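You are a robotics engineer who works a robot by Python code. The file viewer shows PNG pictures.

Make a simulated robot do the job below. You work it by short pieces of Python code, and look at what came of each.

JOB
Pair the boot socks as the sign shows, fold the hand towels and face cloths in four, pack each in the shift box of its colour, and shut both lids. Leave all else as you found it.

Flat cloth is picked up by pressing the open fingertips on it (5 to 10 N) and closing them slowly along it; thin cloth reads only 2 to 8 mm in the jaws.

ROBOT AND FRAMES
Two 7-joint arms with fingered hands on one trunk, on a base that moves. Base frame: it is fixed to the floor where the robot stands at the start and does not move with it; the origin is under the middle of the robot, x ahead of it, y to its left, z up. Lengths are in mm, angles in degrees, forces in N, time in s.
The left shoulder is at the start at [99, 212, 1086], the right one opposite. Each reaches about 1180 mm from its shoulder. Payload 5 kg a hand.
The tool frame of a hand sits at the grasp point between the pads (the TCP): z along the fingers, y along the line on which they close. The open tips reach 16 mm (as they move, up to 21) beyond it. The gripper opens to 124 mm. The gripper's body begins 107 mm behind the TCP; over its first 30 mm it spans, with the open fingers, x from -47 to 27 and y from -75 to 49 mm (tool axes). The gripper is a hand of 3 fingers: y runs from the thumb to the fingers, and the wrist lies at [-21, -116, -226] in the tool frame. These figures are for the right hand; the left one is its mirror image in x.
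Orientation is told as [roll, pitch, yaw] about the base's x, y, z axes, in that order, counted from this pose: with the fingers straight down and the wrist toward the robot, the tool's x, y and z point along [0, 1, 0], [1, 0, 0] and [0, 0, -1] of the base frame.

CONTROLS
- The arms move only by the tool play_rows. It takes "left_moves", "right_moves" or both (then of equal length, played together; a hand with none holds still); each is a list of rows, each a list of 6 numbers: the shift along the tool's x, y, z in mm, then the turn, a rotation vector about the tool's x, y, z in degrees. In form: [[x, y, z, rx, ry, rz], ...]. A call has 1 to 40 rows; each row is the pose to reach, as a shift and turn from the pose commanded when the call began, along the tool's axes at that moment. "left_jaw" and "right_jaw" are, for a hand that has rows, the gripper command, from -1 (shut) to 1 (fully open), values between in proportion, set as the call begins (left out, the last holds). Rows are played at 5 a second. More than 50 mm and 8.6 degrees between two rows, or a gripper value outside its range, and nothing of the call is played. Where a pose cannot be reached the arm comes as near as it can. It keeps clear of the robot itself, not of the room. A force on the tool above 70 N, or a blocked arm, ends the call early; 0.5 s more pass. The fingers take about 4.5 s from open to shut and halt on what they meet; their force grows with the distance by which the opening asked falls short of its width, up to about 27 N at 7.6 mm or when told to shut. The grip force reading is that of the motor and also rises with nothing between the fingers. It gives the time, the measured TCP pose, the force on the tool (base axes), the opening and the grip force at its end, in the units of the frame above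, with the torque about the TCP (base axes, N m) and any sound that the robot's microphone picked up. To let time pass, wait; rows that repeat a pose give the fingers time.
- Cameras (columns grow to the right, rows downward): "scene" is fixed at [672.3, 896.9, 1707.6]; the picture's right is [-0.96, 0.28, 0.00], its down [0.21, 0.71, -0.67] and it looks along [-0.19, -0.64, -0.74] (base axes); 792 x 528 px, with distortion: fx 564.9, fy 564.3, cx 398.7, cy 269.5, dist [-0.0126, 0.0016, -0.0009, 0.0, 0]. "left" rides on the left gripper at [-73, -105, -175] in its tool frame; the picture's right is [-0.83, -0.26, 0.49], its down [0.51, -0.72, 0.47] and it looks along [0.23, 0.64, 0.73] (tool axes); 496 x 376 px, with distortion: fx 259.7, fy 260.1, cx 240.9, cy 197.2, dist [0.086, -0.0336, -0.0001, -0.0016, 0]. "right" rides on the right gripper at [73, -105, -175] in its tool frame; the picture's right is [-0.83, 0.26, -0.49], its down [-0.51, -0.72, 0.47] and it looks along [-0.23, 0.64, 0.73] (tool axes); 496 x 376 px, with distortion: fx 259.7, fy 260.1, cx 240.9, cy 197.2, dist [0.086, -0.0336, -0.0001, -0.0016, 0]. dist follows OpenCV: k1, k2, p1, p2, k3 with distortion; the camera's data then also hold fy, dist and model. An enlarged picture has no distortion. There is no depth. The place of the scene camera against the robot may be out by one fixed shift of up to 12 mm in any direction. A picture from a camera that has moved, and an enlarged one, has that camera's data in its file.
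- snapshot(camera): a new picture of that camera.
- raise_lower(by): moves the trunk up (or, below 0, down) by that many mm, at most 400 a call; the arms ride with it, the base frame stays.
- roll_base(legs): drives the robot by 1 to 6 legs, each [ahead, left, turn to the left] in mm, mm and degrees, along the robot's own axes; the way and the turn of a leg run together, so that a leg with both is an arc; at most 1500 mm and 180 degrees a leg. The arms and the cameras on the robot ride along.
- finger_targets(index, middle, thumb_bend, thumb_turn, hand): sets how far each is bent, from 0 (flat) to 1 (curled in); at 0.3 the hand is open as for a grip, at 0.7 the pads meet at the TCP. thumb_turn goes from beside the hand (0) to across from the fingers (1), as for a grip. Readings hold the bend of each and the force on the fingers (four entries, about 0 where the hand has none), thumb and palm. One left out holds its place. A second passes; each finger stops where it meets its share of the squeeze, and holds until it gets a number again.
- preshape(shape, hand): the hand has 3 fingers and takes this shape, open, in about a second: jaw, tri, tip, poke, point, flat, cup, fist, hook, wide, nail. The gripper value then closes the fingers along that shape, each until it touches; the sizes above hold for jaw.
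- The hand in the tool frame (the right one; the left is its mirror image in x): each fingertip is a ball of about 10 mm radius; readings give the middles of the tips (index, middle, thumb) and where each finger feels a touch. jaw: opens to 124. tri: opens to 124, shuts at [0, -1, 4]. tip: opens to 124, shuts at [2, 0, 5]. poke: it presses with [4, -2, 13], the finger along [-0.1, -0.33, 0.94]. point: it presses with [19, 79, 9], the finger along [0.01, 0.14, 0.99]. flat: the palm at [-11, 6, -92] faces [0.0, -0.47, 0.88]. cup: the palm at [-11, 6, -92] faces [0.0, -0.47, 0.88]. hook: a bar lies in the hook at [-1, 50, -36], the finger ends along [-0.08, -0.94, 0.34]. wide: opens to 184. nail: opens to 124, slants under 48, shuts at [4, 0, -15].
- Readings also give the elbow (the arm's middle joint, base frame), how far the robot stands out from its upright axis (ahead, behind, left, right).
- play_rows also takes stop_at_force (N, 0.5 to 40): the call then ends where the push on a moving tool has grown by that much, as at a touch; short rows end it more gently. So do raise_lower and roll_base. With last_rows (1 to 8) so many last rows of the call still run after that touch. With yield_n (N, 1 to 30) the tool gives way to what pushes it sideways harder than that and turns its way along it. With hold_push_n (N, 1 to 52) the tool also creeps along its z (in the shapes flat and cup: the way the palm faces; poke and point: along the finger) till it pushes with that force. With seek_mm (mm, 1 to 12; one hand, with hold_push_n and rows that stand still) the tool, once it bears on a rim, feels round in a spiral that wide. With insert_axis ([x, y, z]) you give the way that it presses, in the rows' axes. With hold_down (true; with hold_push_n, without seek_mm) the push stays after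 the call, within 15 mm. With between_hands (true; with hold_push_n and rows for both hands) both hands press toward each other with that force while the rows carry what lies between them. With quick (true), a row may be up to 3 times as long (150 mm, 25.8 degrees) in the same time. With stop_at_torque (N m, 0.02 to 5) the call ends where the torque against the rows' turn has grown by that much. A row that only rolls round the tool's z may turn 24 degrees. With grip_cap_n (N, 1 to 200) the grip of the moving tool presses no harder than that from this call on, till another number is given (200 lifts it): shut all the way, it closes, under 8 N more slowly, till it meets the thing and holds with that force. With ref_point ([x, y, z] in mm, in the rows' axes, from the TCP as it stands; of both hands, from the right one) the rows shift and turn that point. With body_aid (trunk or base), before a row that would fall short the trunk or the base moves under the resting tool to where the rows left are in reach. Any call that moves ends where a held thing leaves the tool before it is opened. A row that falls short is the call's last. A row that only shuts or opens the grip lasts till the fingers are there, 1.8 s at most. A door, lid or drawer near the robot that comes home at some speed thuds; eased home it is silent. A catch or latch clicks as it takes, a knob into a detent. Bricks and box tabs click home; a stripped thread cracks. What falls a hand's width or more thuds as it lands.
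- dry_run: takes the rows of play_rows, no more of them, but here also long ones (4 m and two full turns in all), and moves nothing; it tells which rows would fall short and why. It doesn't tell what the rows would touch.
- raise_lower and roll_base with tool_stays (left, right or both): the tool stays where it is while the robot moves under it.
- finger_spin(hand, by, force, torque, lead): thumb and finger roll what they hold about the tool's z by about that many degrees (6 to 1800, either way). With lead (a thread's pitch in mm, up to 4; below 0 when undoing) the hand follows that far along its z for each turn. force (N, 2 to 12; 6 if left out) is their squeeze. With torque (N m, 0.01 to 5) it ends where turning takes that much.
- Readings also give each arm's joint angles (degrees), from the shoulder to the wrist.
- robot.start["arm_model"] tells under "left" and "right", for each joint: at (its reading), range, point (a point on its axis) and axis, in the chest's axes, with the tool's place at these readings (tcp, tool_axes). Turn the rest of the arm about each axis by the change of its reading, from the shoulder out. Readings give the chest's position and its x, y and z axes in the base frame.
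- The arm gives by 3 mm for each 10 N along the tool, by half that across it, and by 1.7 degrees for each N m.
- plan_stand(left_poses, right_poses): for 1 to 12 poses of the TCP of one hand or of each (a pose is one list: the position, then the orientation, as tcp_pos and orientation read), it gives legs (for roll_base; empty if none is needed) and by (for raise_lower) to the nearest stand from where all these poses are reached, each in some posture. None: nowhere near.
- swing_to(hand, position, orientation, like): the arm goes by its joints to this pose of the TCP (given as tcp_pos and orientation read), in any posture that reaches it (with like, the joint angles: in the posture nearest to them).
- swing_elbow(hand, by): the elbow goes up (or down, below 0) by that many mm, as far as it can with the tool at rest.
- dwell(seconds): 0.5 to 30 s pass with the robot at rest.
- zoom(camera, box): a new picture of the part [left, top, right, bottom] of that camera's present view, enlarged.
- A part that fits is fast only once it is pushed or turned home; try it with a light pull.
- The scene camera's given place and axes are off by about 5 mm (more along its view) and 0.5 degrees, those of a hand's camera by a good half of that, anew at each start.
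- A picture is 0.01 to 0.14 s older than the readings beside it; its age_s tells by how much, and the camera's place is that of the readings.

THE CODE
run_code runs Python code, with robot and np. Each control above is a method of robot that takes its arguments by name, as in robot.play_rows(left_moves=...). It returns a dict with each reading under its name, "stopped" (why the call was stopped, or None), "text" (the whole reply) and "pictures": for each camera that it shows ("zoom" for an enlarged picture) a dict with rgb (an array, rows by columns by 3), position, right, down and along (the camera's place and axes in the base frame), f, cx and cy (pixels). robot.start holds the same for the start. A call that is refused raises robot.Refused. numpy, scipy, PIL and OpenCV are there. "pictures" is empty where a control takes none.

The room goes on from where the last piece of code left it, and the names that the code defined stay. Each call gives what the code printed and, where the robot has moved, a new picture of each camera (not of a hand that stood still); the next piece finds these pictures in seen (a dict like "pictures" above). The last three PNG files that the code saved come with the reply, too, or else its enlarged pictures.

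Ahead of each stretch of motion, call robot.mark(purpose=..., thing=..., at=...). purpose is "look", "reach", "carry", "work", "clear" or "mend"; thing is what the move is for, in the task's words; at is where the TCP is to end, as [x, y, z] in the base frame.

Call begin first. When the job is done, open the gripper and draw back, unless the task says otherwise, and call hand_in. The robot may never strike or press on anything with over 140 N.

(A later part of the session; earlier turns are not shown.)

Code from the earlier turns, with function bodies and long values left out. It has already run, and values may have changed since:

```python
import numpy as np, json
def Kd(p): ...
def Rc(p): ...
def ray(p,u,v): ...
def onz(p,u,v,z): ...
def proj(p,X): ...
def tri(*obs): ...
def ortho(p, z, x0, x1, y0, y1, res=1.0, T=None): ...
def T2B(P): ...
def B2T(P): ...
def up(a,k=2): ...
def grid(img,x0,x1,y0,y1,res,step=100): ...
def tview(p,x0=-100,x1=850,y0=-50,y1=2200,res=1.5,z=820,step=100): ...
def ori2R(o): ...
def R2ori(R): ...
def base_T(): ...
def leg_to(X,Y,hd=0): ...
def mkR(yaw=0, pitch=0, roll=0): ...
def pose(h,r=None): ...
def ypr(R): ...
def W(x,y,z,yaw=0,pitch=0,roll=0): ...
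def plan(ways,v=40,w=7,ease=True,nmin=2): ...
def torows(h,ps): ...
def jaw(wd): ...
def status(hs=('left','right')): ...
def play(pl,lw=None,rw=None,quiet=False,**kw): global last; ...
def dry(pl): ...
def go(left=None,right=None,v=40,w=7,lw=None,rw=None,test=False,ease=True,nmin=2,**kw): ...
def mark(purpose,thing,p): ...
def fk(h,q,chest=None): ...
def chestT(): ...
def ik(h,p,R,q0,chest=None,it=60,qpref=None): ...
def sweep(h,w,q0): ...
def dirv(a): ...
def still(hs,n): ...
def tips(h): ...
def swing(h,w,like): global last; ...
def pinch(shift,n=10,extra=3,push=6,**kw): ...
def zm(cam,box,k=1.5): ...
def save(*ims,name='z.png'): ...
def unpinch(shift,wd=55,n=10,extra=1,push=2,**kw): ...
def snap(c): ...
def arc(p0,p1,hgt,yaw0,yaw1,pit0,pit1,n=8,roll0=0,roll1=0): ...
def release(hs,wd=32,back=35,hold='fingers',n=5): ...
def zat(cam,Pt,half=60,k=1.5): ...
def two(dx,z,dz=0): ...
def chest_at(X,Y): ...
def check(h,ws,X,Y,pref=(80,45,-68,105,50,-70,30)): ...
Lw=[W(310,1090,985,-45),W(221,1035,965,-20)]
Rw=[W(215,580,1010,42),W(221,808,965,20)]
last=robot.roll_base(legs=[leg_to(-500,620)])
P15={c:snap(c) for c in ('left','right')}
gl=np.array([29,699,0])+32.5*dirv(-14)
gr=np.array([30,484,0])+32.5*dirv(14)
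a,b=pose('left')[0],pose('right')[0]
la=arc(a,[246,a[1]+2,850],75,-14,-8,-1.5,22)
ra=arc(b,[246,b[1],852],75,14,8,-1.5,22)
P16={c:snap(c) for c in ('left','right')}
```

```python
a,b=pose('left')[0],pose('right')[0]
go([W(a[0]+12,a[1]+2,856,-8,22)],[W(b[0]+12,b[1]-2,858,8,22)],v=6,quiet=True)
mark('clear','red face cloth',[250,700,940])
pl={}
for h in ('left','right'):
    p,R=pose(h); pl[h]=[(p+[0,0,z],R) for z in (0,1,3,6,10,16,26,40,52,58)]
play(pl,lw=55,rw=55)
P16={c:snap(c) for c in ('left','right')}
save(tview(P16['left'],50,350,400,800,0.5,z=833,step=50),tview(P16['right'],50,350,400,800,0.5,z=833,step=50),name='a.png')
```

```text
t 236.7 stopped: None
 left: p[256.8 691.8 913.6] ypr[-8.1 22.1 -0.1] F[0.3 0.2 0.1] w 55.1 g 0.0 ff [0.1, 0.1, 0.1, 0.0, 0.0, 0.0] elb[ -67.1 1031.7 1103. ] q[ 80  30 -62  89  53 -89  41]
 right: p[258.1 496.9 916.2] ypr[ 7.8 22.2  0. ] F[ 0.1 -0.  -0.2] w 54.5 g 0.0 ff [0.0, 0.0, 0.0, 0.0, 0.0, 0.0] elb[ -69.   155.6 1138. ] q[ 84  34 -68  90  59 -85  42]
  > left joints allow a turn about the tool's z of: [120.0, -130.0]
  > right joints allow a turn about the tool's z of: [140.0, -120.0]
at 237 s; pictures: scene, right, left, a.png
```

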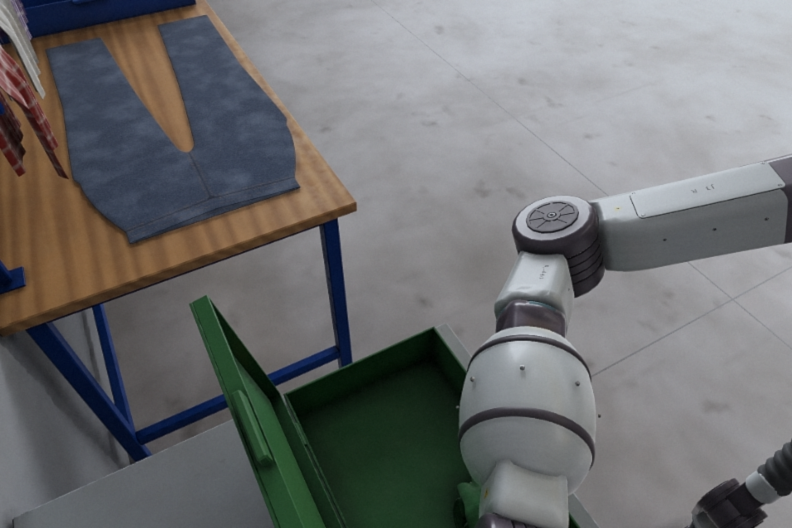

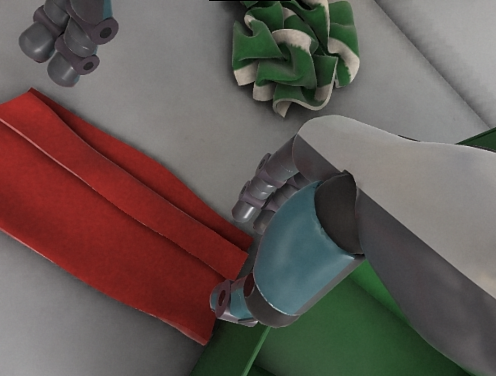

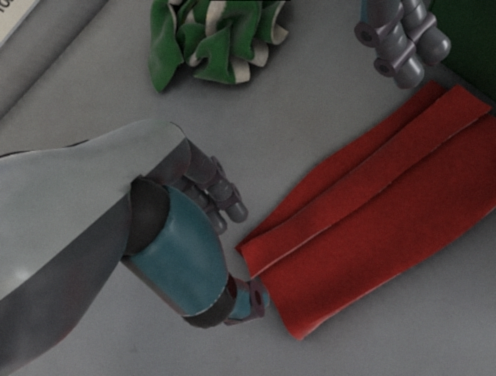

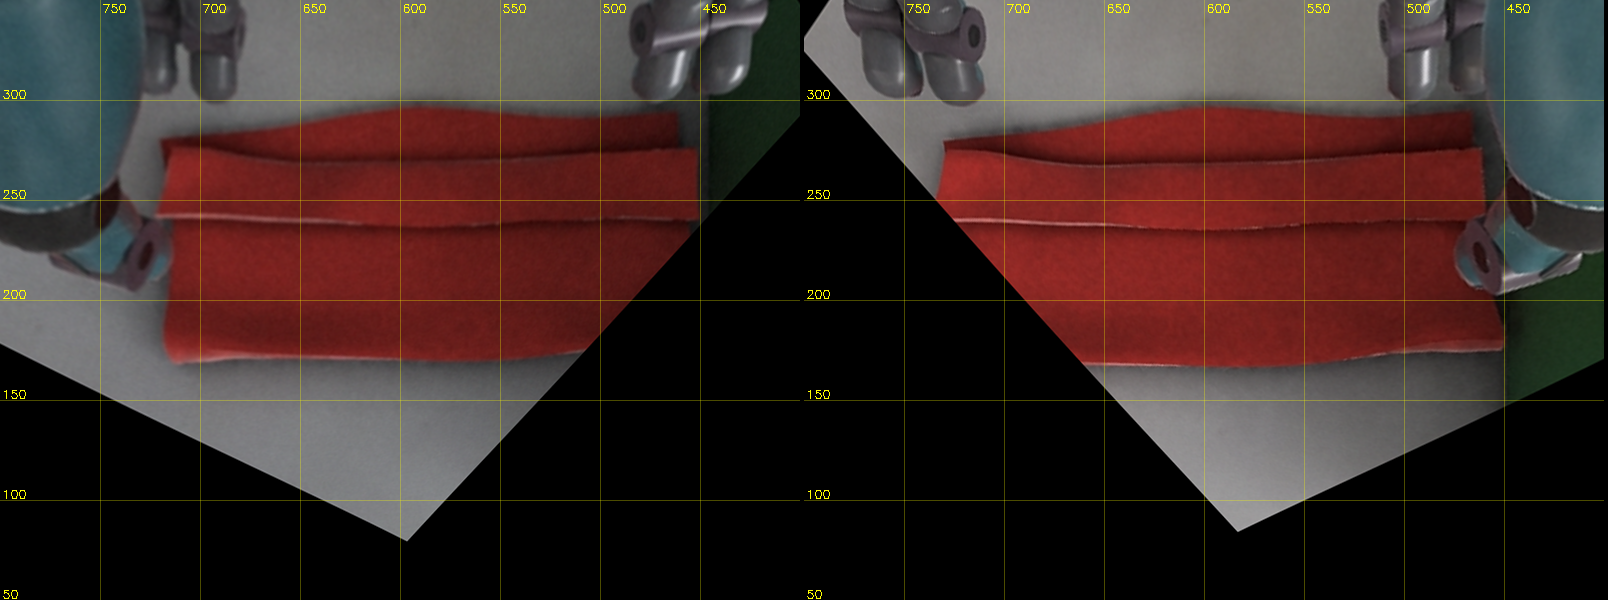

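```python
za=robot.zoom(camera='left',box=[215,215,365,345])['pictures']['zoom']; zb=robot.zoom(camera='right',box=[0,70,130,200])['pictures']['zoom']
zc=robot.zoom(camera='left',box=[385,60,496,170])['pictures']['zoom']; zd=robot.zoom(camera='right',box=[150,215,290,355])['pictures']['zoom']
save(up(za['rgb']),up(zb['rgb'])); save(up(zc['rgb']),up(zd['rgb']),name='b.png')
print(B2T(tri((P16['left'],490,110),(P16['right'],236,282))[0]))
```

```text
[240.  462.9 849.3]
at 237 s; pictures: z.png, b.png
```

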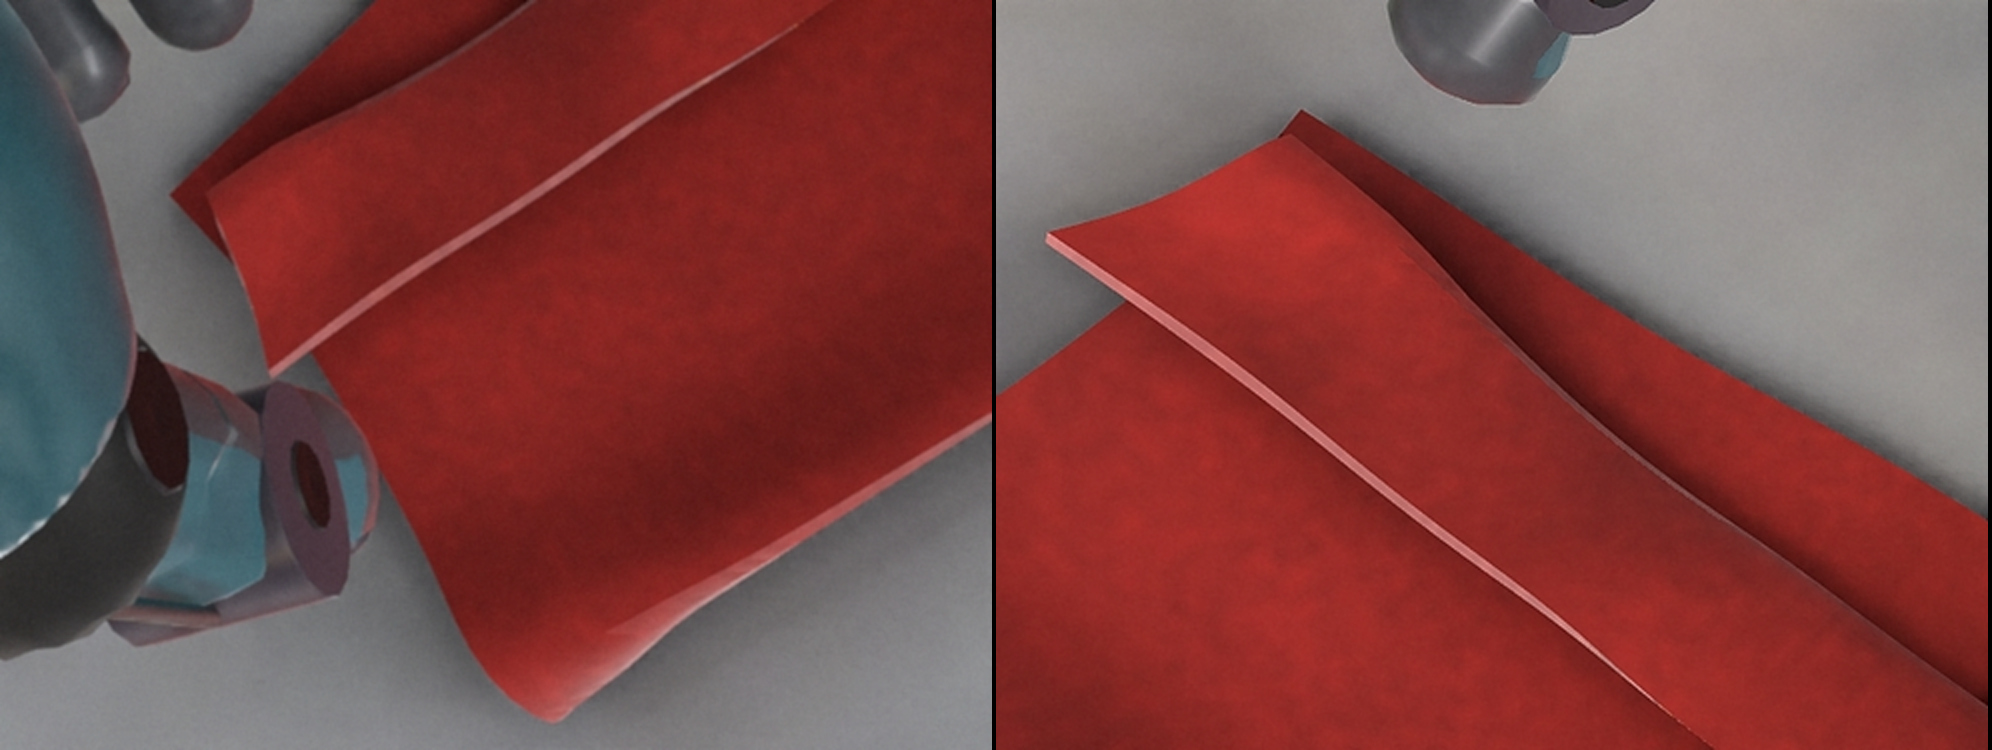

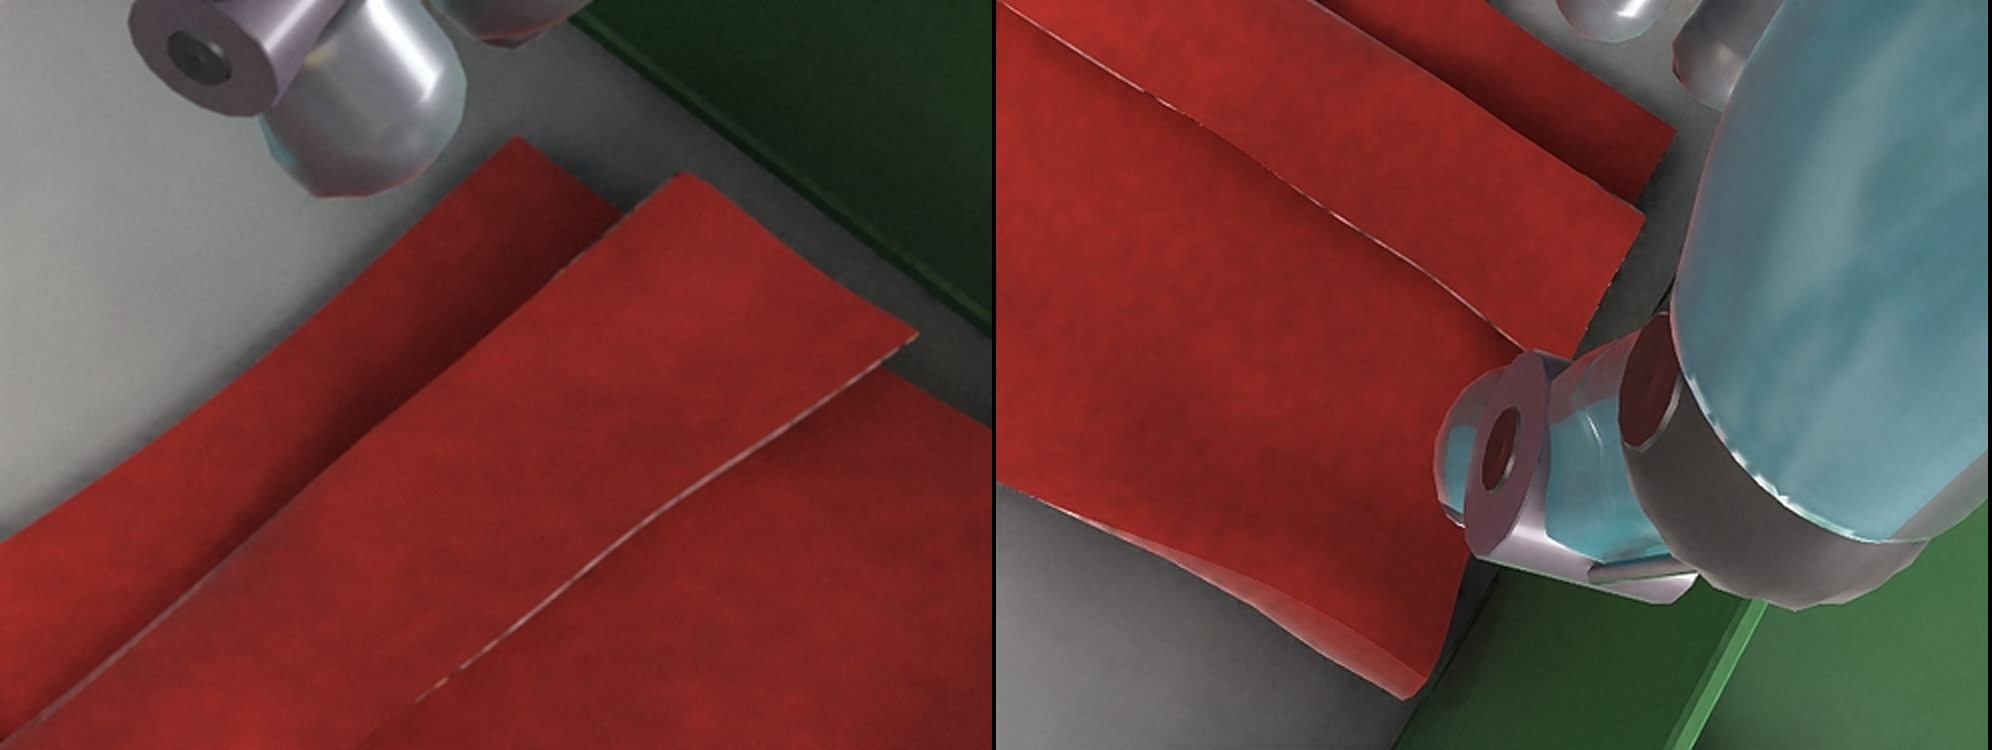

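```python
def tipW(h,idx,P,yaw,pitch=0,roll=0):
    R=mkR(yaw,pitch,roll); t=np.array(last[h+'_fingertips'])[idx]
    t=t.mean(0) if t.ndim>1 else t
    return (np.array(P,float)-R@t,R)
Lw=[tipW('left',2,[205,688,880],-8,-5),tipW('left',2,[208,686,843],-8,-15)]
Rw=[tipW('right',2,[205,508,882],8,-5),tipW('right',2,[208,510,845],8,-15)]
mark('work','flip the hem of the red face cloth flat',tipW('left',2,[300,686,846],-8,-15)[0])
go(Lw,Rw,v=20,w=6)
go([tipW('left',2,[250,686,843],-8,-15),tipW('left',2,[275,686,848],-8,-15),tipW('left',2,[300,686,852],-8,-15),tipW('left',2,[312,686,885],-8,-12)],
   [tipW('right',2,[250,510,845],8,-15),tipW('right',2,[275,510,850],8,-15),tipW('right',2,[300,510,854],8,-15),tipW('right',2,[312,510,887],8,-12)],v=13)
P16={c:snap(c) for c in ('left','right')}
save(tview(P16['left'],50,400,400,800,0.5,z=833,step=50),tview(P16['right'],50,400,400,800,0.5,z=833,step=50),name='a.png')
```

```text
t 238.8 stopped: None
 left: p[244.  680.7 855.8] ypr[ -7.7 -14.7   0.1] F[ 0.2 -0.  -0.1] w 55.1 g 0.0 ff [0.0, 0.1, 0.1, 0.0, 0.0, 0.0] elb[-164.  1094.  1032.9] q[ 64  38 -65 108  11 -65  62]
 right: p[243.7 516.1 859.4] ypr[  8. -15.   0.] F[ 0.1  0.2 -0.3] w 54.5 g 0.0 ff [0.1, 0.1, 0.1, 0.0, 0.1, 0.1] elb[-158.8   97.4 1071. ] q[ 69  43 -71 109  13 -62  66]
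  > left joints allow a turn about the tool's z of: [230.0, -80.0]
  > right joints allow a turn about the tool's z of: [80.0, -60.0]
t 241.6 stopped: None
 left: p[348.4 680.3 896.5] ypr[ -8.2 -12.4   0.1] F[ 0.   0.2 -0.4] w 55.1 g 0.1 ff [0.0, 0.0, 0.0, 0.1, 0.0, 0.0] elb[-101.9 1054.9 1069. ] q[ 74  33 -64  94  23 -61  52]
 right: p[348.8 515.7 897.4] ypr[  8.  -12.1   0.2] F[-0.1 -0.1 -0.7] w 54.5 g 0.1 ff [0.0, 0.1, 0.0, 0.1, 0.0, 0.0] elb[ -99.7  138.6 1104. ] q[ 78  37 -71  94  26 -58  56]
  > left joints allow a turn about the tool's z of: [200.0, -90.0]
  > right joints allow a turn about the tool's z of: [90.0, -200.0]
at 242 s; pictures: scene, right, left, a.png
```

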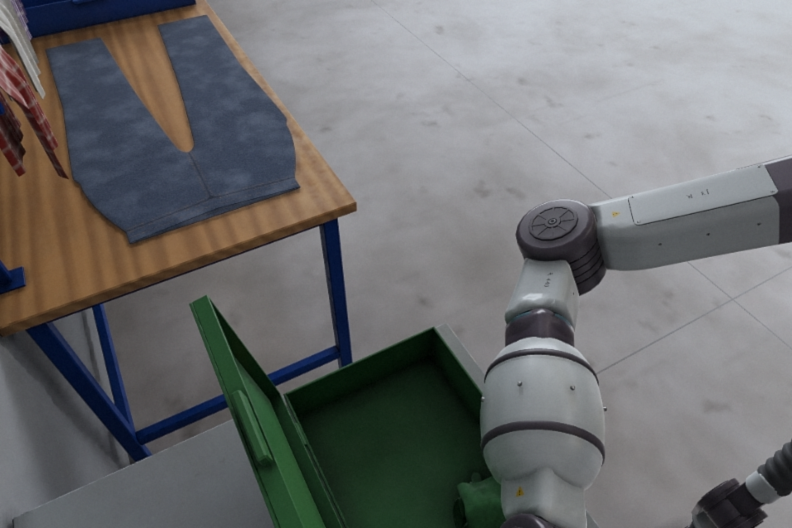

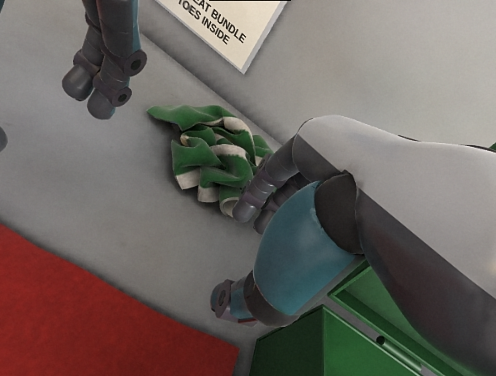

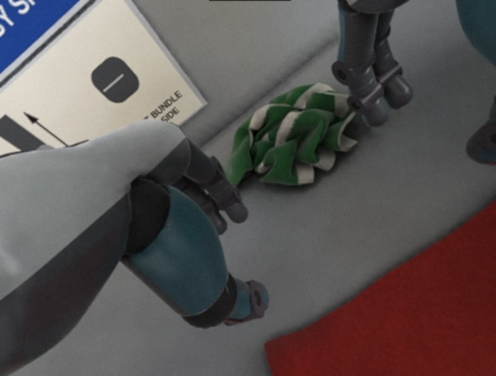

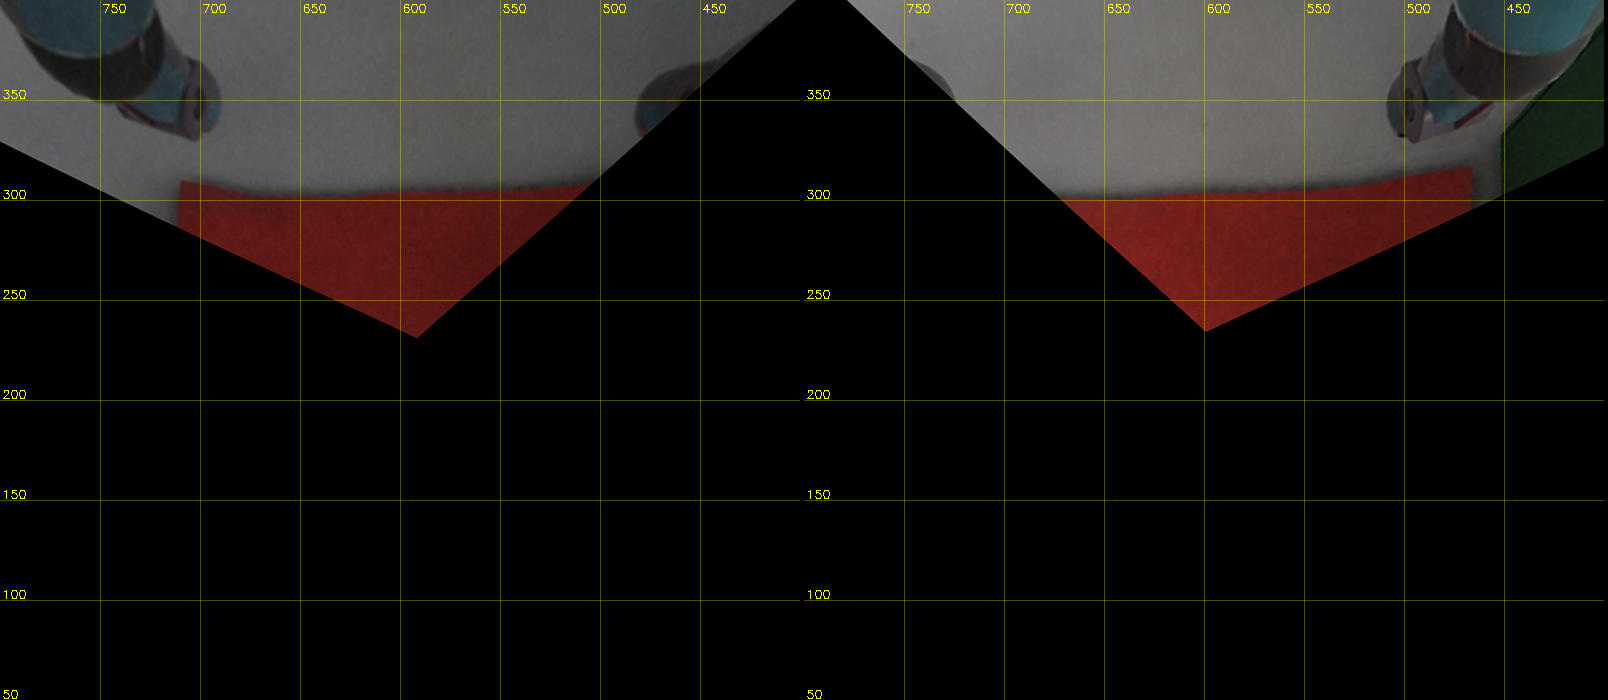

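```python
mark('reach','left end of the folded red face cloth',[238,690,842])
go([W(320,720,935,-45,-5),W(275,740,945,-90,0)],[W(320,505,960,25,-5),W(275,470,1010,45,0)],v=30,lw=45)
P17={c:snap(c) for c in ('left','right')}
save(tview(P17['left'],100,400,400,800,0.5,z=832,step=50),tview(P17['right'],100,400,400,800,0.5,z=832,step=50),name='a.png')
```

```text
t 244.8 stopped: None
 left: p[275.5 739.4 944.8] ypr[-90.3  -0.1  -0.2] F[ 0.4  0.  -0.2] w 43.6 g 0.0 ff [0.0, 0.0, 0.0, 0.0, 0.1, 0.1] elb[ -78.5 1087.4 1153.9] q[ 86  37 -66  78 100 -73 -58]
 right: p[ 275.3  470.2 1010.8] ypr[45.2  0.   0. ] F[-0.1  0.6  0.1] w 54.5 g 0.1 ff [0.0, 0.1, 0.1, 0.0, 0.1, 0.0] elb[-114.2   71.  1199. ] q[ 90  47 -71  98  76 -59   3]
  > left joints allow a turn about the tool's z of: [120.0, -210.0]
  > right joints allow a turn about the tool's z of: [160.0, -170.0]
at 245 s; pictures: scene, right, left, a.png
```

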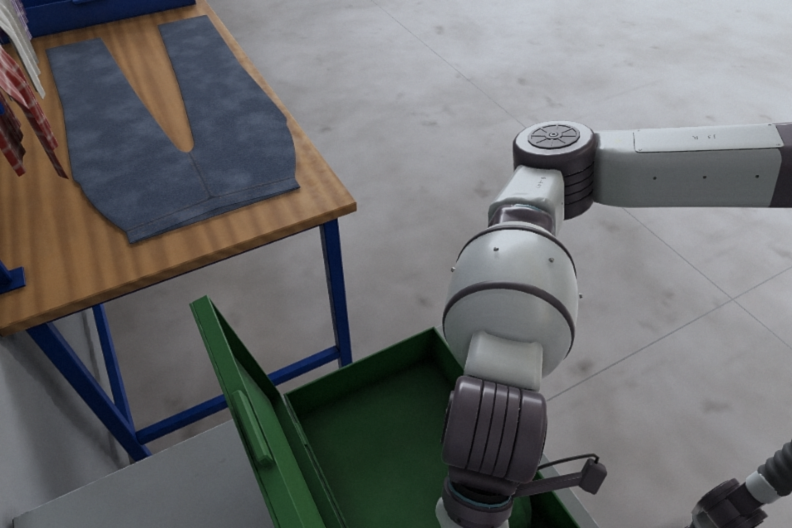

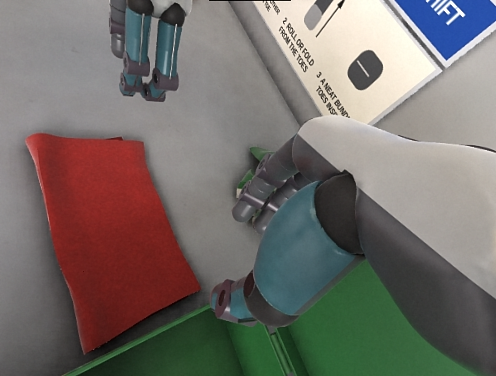

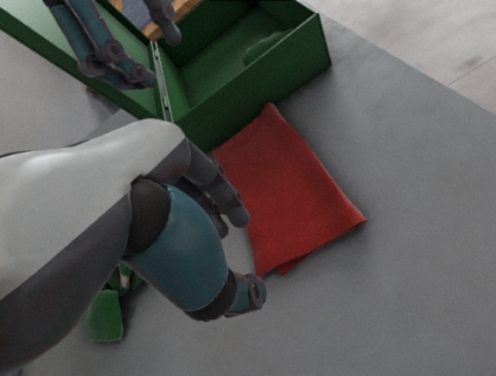

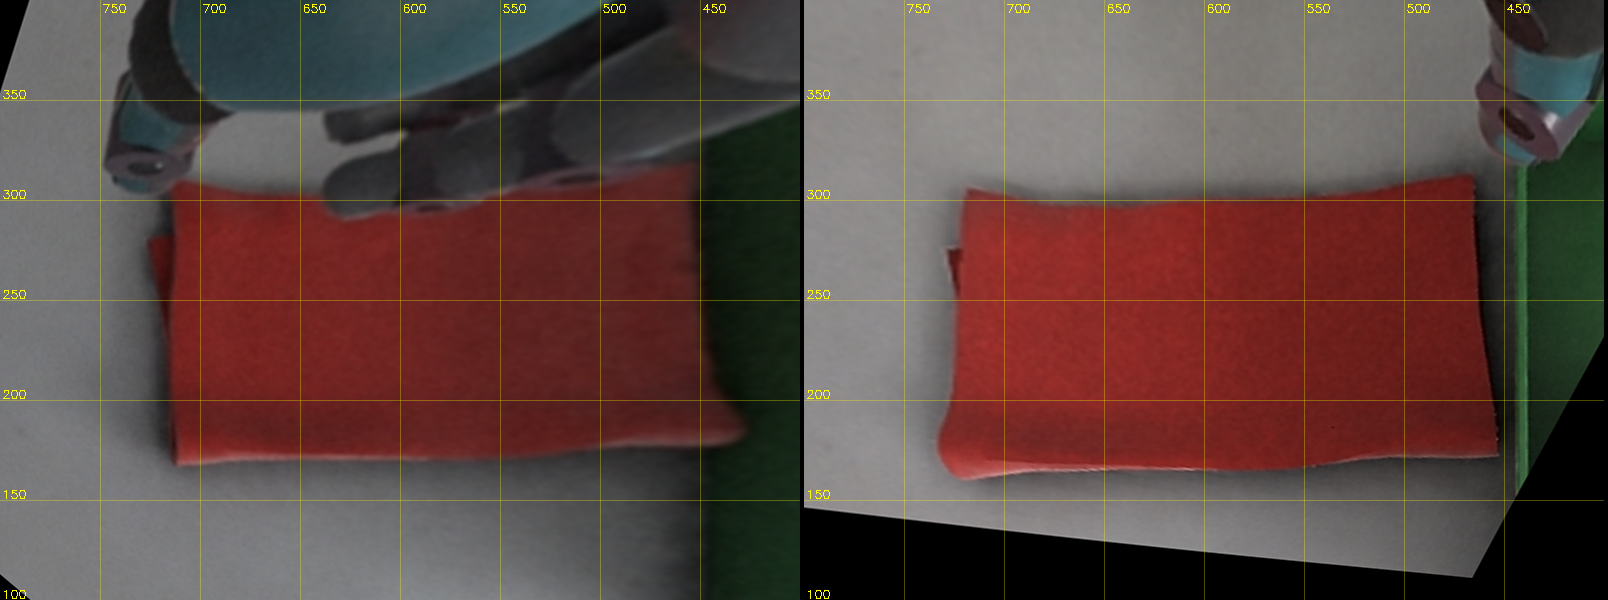

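```python
g=np.array([234,681,0])
go(left=[W(240,692,885,-90,-1),W(*g[:2],843,-90,-1.5)],v=25,quiet=True)
play(still(['left'],5),hold_push_n=7)
mark('work','pinch the end of the red face cloth',[*g[:2],840])
pinch({'left':20},n=8,extra=3,push=7)
p0=pose('left')[0]
mark('work','draw the red face cloth clear of the box',[p0[0],p0[1]+150,855])
go(left=[W(p0[0],p0[1]+12,853,-90,-1),W(p0[0],p0[1]+150,858,-90,0)],v=20)
P17={c:snap(c) for c in ('left','right')}
save(tview(P17['left'],100,400,500,900,0.5,z=832,step=50),tview(P17['right'],100,400,500,900,0.5,z=832,step=50),name='a.png')
save(zm('left',[180,170,380,340]),zat('right',[235,800,850],70))
```

```text
t 248.0 stopped: None
 left: p[234.6 681.  839.4] ypr[-89.4  -1.5   0.1] F[0.2 1.3 7.3] w 42.6 g 0.0 ff [0.0, 0.0, 0.1, 0.0, 0.0, 0.0] elb[ -93.8 1072.4 1102.2] q[ 78  35 -70  81  96 -62 -56]
  > left_mean force: [0.4, 0.91, 4.61]
  > right_mean force: [0.03, 0.08, -0.34]
  > left joints allow a turn about the tool's z of: [130.0, -200.0]
t 250.7 stopped: None
 left: p[234.8 660.2 840.1] ypr[-89.4  -1.6   0.1] F[0.9 0.4 5.8] w 0.0 g 27.0 ff [0.1, 0.1, 0.0, 0.0, 0.0, 0.0] elb[ -87.4 1060.8 1100. ] q[ 79  34 -70  81  95 -62 -55]
  > left_mean force: [0.28, 0.65, 6.56]
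  > right_mean force: [0.03, 0.07, -0.27]
  > left joints allow a turn about the tool's z of: [130.0, -150.0]
t 253.4 stopped: None
 left: p[235.4 810.5 855.1] ypr[-90.3   0.3   0. ] F[ 0.2 -0.4 -0.3] w 0.0 g 27.4 ff [0.0, 0.0, 0.0, 0.0, 0.0, 0.0] elb[-132.2 1131.9 1122.2] q[ 78  44 -66  81 100 -69 -65]
  > left joints allow a turn about the tool's z of: [120.0, -210.0]
at 253 s; pictures: scene, left, a.png, z.png
```

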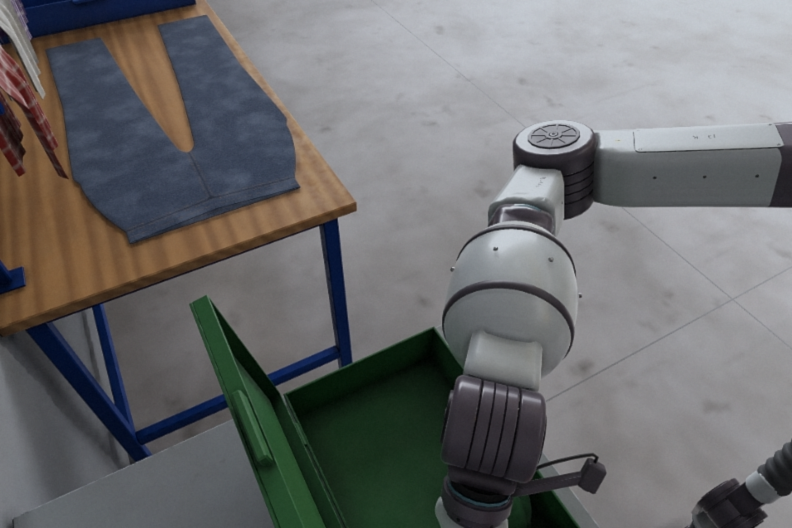

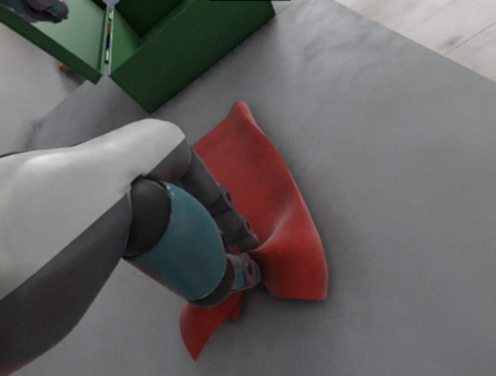

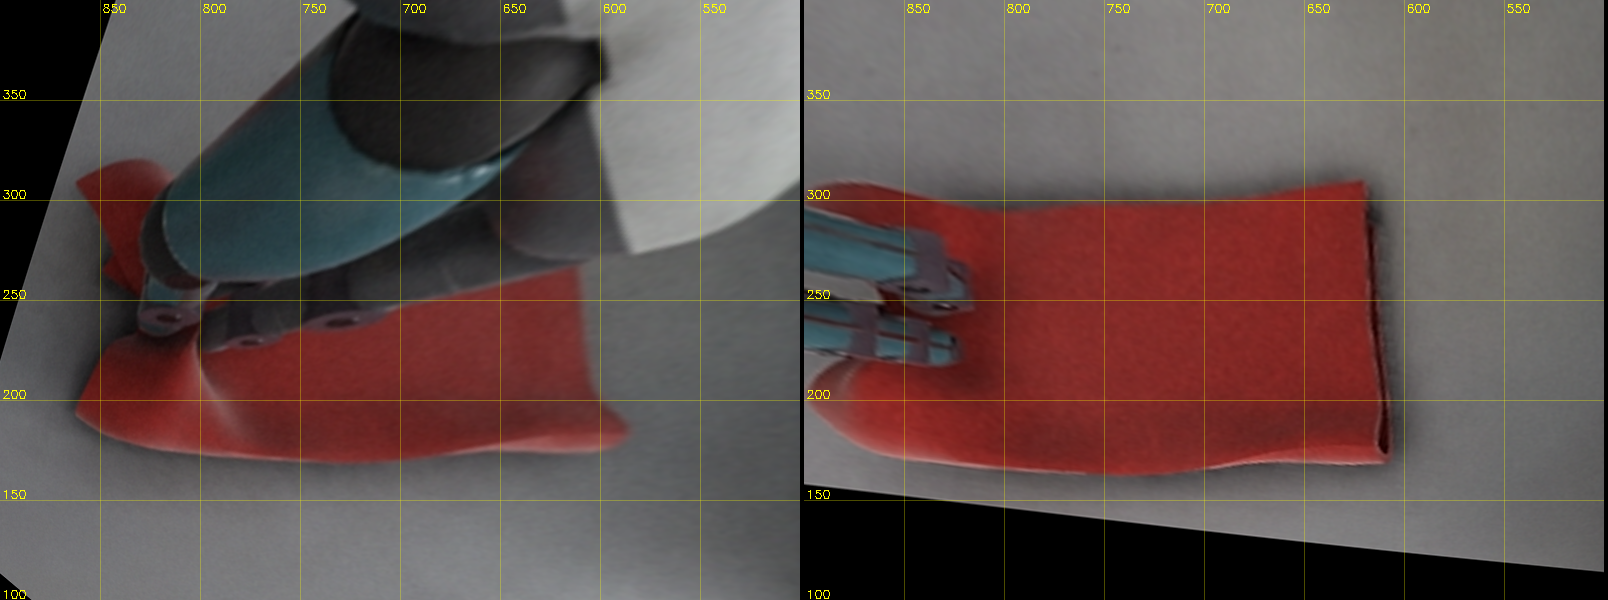

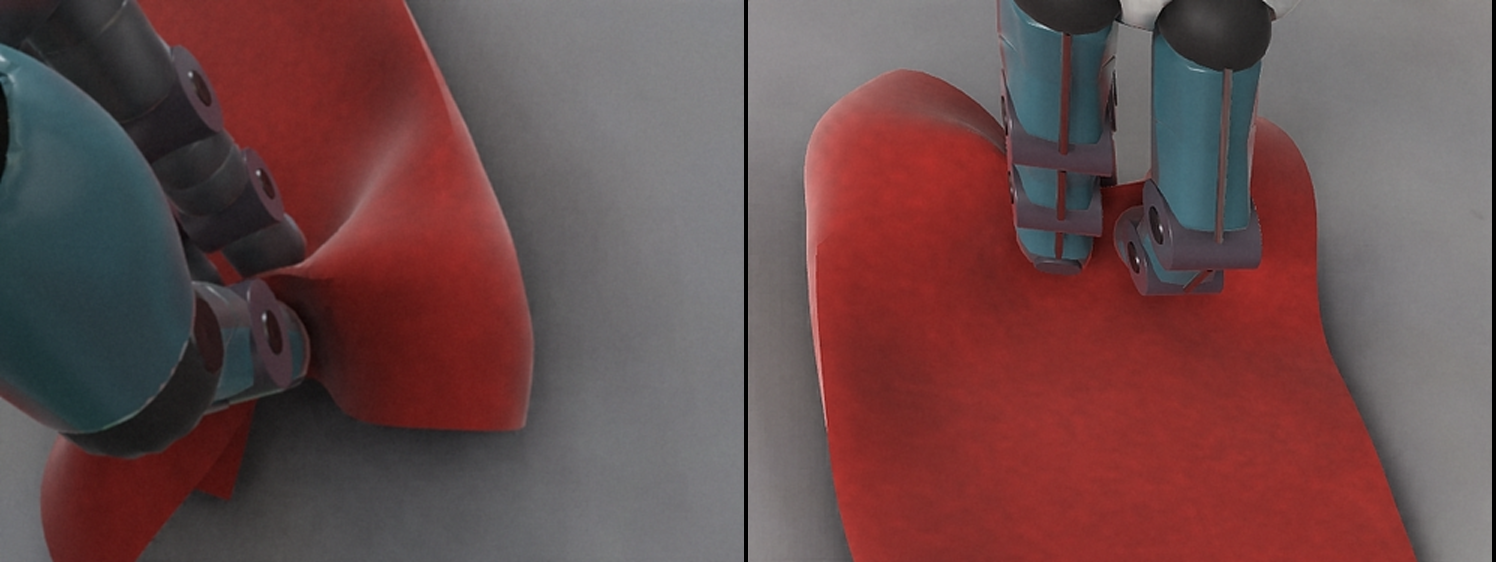

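```python
p0=pose('left')[0]; p1=np.array([237,655,862])
wa=arc(p0,p1,62,-90,-90,0,30)
mark('work','fold the red face cloth in four',p1)
r=go(left=wa,test=True,v=16,w=4)
go(left=wa,v=15,w=4)
P17={c:snap(c) for c in ('left','right')}
save(tview(P17['left'],100,400,500,900,0.5,z=832,step=50),tview(P17['right'],100,400,500,900,0.5,z=832,step=50),name='a.png')
save(zm('left',[180,170,430,376]),zat('right',[235,660,850],90))
```

```text
dry 15 rows: every row is in reach
left fingertips at the last pose, as now bent (base frame): [[484.0, 982.0, 856.0], [508.0, 987.0, 856.0], [489.0, 1002.0, 868.0]]
t 256.9 stopped: None
 left: p[236.8 655.8 863. ] ypr[-89.9  30.   -0.1] F[ 0.4 -0.2  0.3] w 0.0 g 26.8 ff [0.0, 0.0, 0.0, 0.0, 0.1, 0.1] elb[ -22.4  983.9 1158. ] q[ 90  24 -82  79  76 -80 -35]
  > left joints allow a turn about the tool's z of: [70.0, -120.0]
at 257 s; pictures: scene, left, a.png, z.png
```

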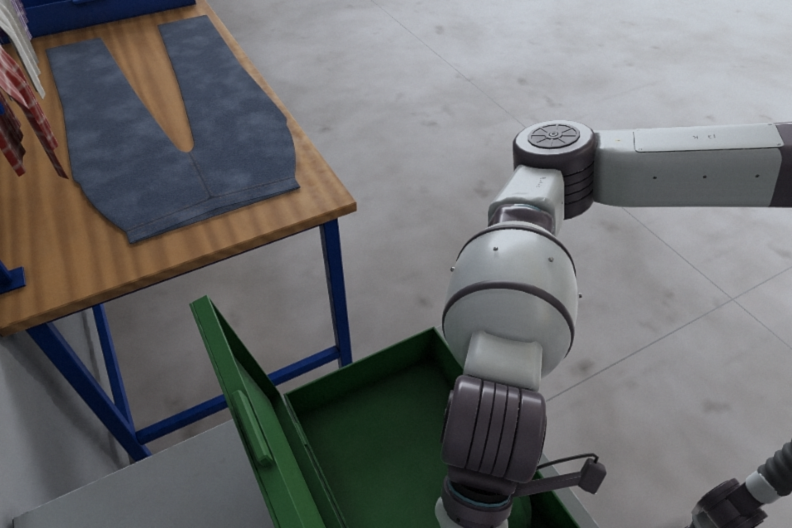

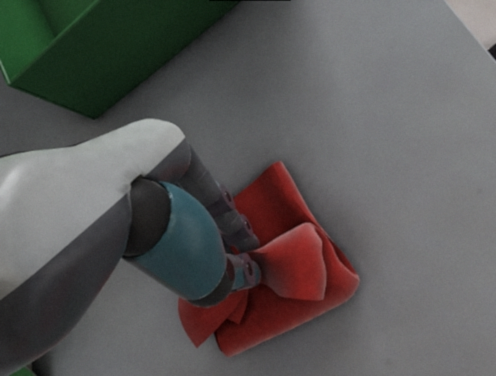

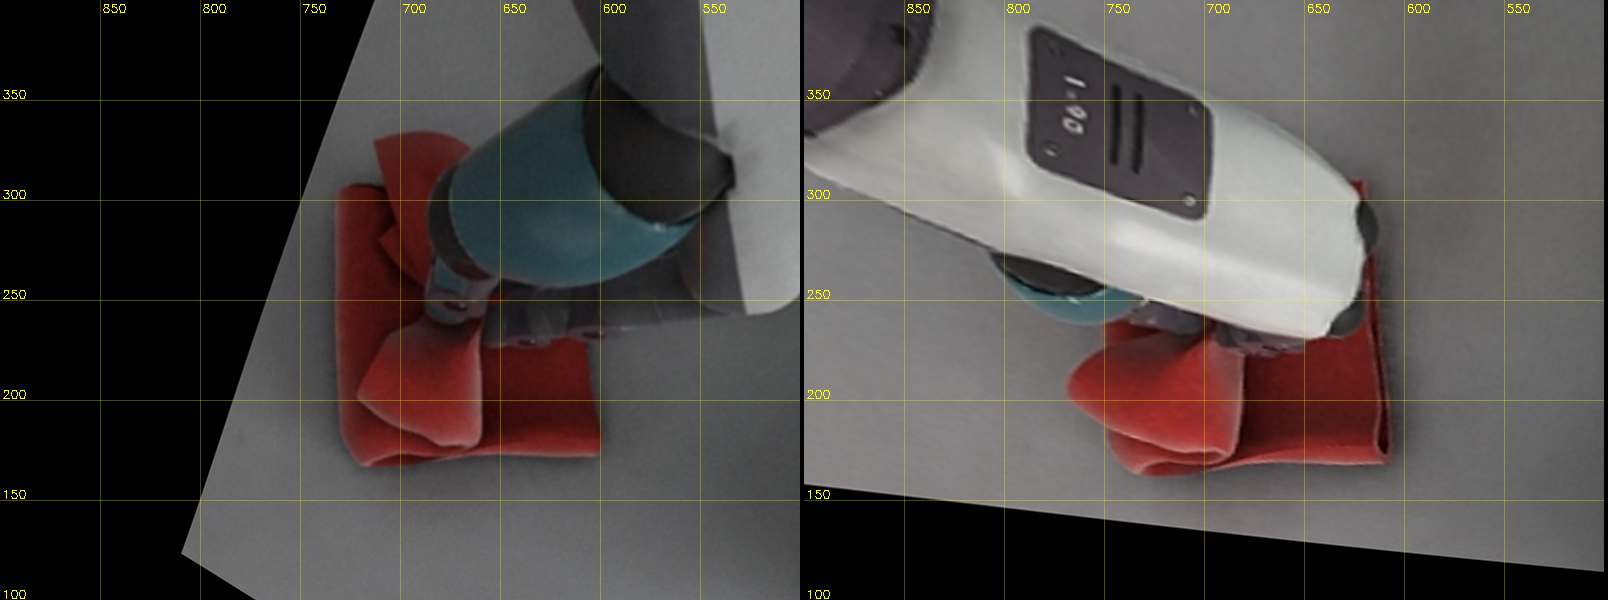

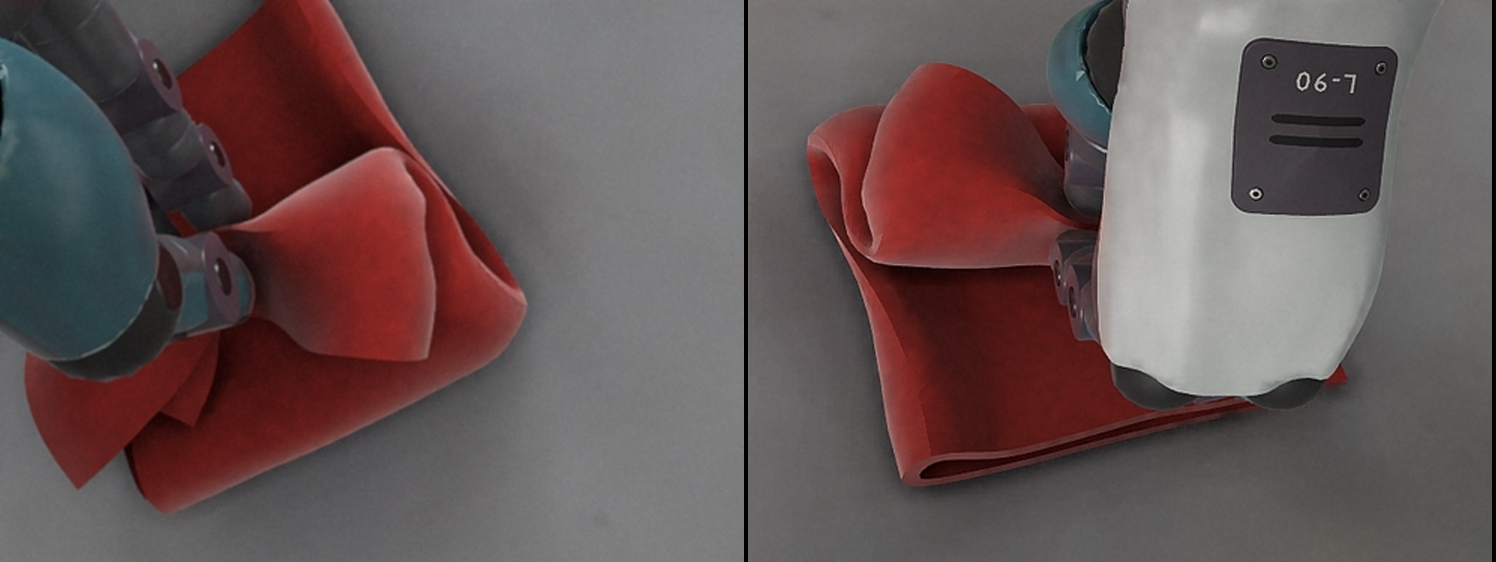

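```python
p,R=pose('left')
mark('clear','red face cloth',[237,680,915])
play({'left':[(p+[0,y,z],R) for y,z in ((2,1),(5,3),(8,6),(11,10),(13,15),(15,22),(17,32),(19,44),(20,52))]},lw=55)
P17={c:snap(c) for c in ('left','right')}
save(tview(P17['left'],100,400,500,900,0.5,z=842,step=50),tview(P17['right'],100,400,500,900,0.5,z=842,step=50),name='a.png')
save(zm('left',[180,170,430,376]),zat('right',[235,660,850],90))
```

```text
t 259.3 stopped: None
 left: p[237.  675.1 914.9] ypr[-89.9  29.9   0. ] F[ 0.2 -0.   0. ] w 55.4 g 0.1 ff [0.0, 0.0, 0.1, 0.1, 0.1, 0.0] elb[ -21.6 1006.4 1183. ] q[ 94  27 -81  83  79 -83 -35]
  > left joints allow a turn about the tool's z of: [90.0, -160.0]
at 259 s; pictures: scene, left, a.png, z.png
```

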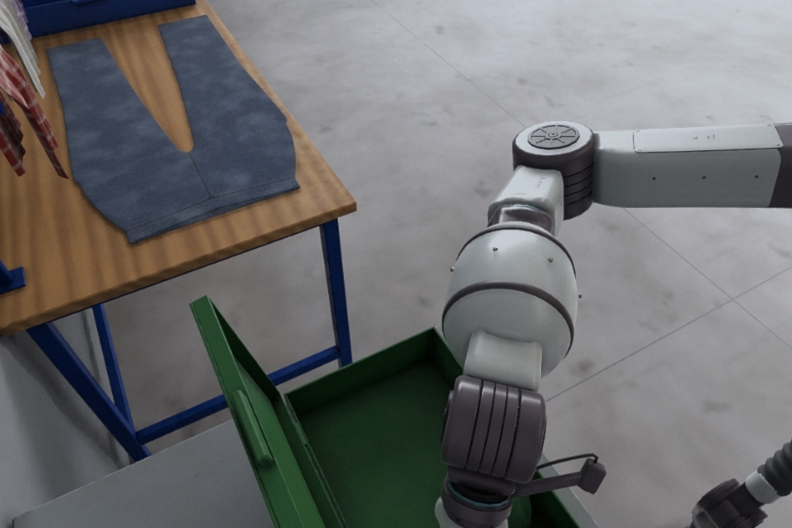

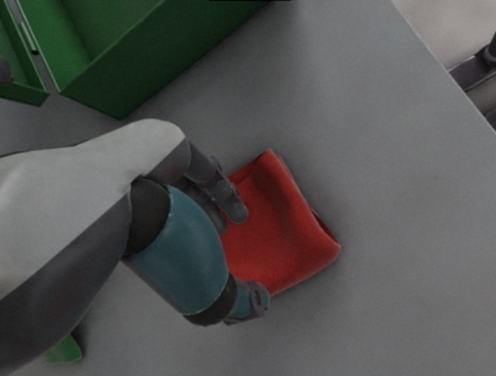

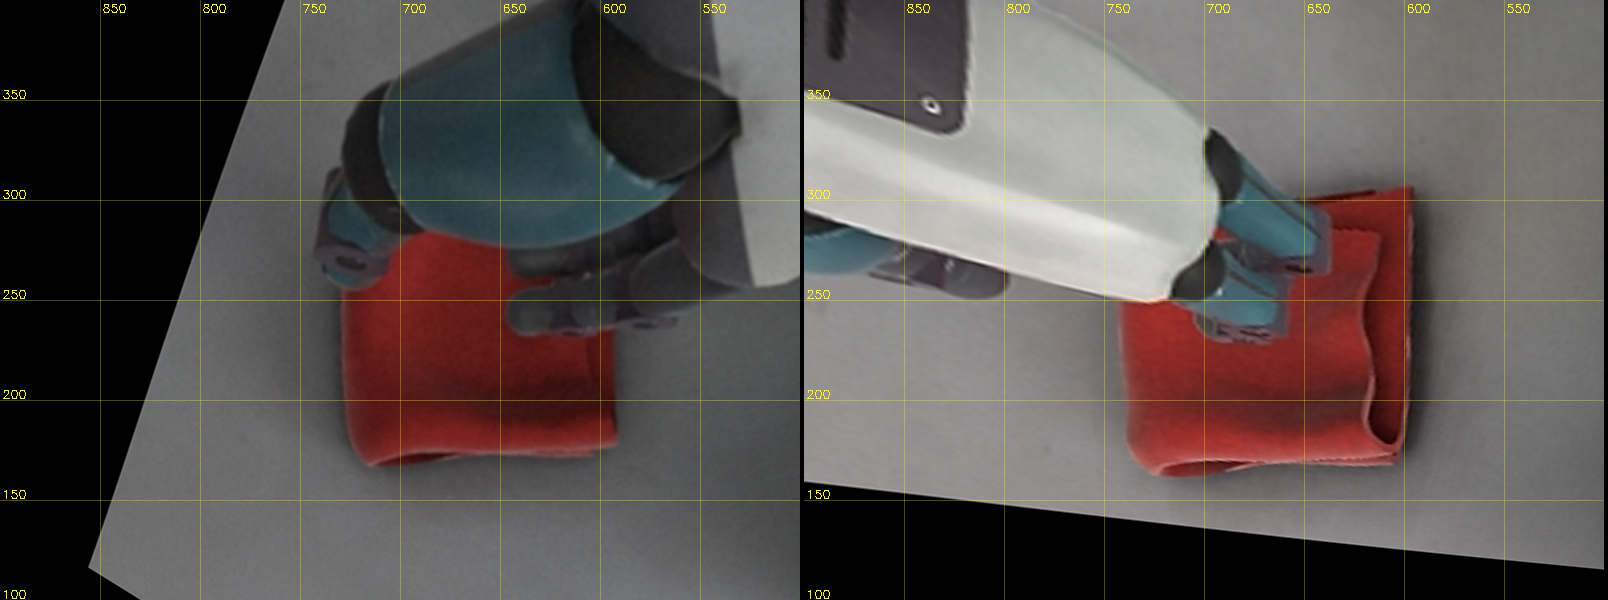

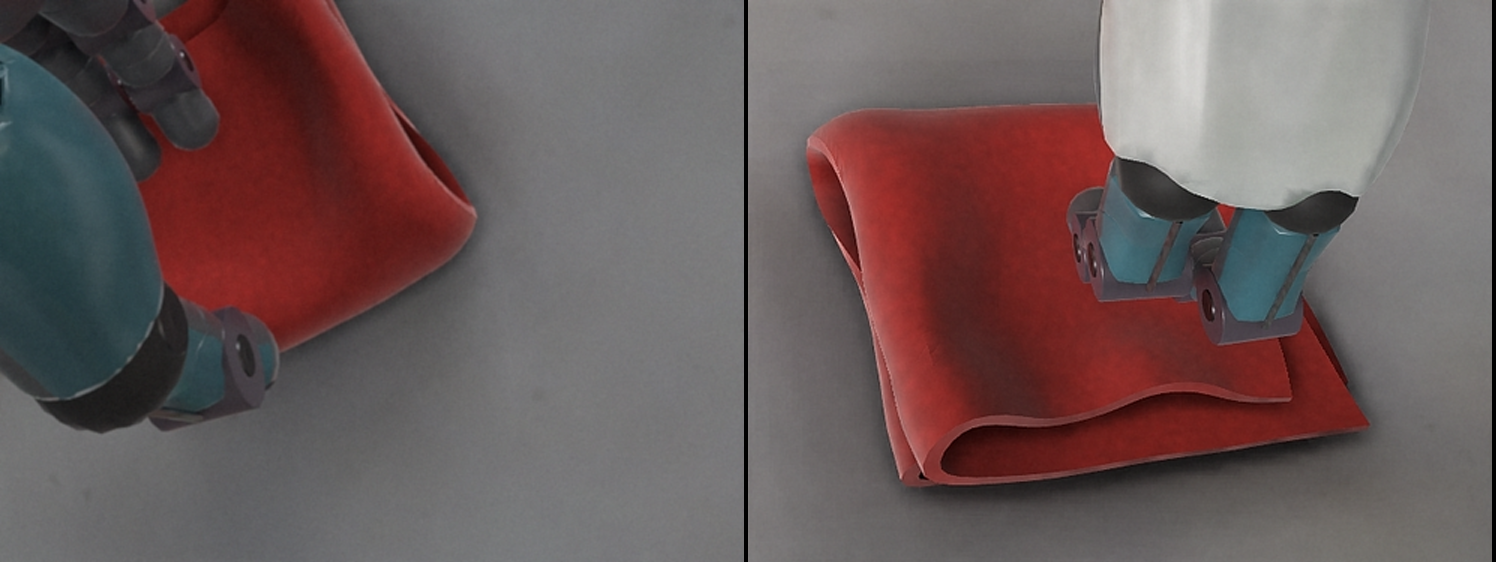

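```python
mark('reach','folded red face cloth',[236,712,842])
R=mkR(-90,-18); tcp=np.array([236,744,832.5])-R@np.array([0,-35,3.])
print(tcp)
go(left=[W(236,tcp[1]-3,900,-90,0),W(236,tcp[1],870,-90,-14),W(236,tcp[1],tcp[2]+3,-90,-18)],v=20,w=6,lw=50,quiet=True)
play(still(['left'],4),hold_push_n=3)
print(tips('left'))
save(zm('left',[180,170,430,376]),zat('right',[235,690,850],90))
```

```text
[236.  711.6 846.2]
t 263.0 stopped: None
 left: p[236.6 711.5 846.2] ypr[-90.1 -17.7  -0.3] F[-0.1  0.6  3.6] w 49.8 g 0.1 ff [0.0, 0.0, 0.0, 0.0, 3.7, 0.1] elb[-131.3 1094.1 1070.2] q[ 71  38 -60  77 112 -63 -73]
  > left_mean force: [0.2, 0.35, 1.66]
  > left_touch: [-, -, [-5.7, -39.6, 15.7]]
  > right_mean force: [-0.18, 0.11, -0.42]
  > left joints allow a turn about the tool's z of: [120.0, -220.0]
[[227.2 677.  851.8]
 [252.1 677.  851.9]
 [235.2 744.2 831.1]]
at 263 s; pictures: scene, left, z.png
```

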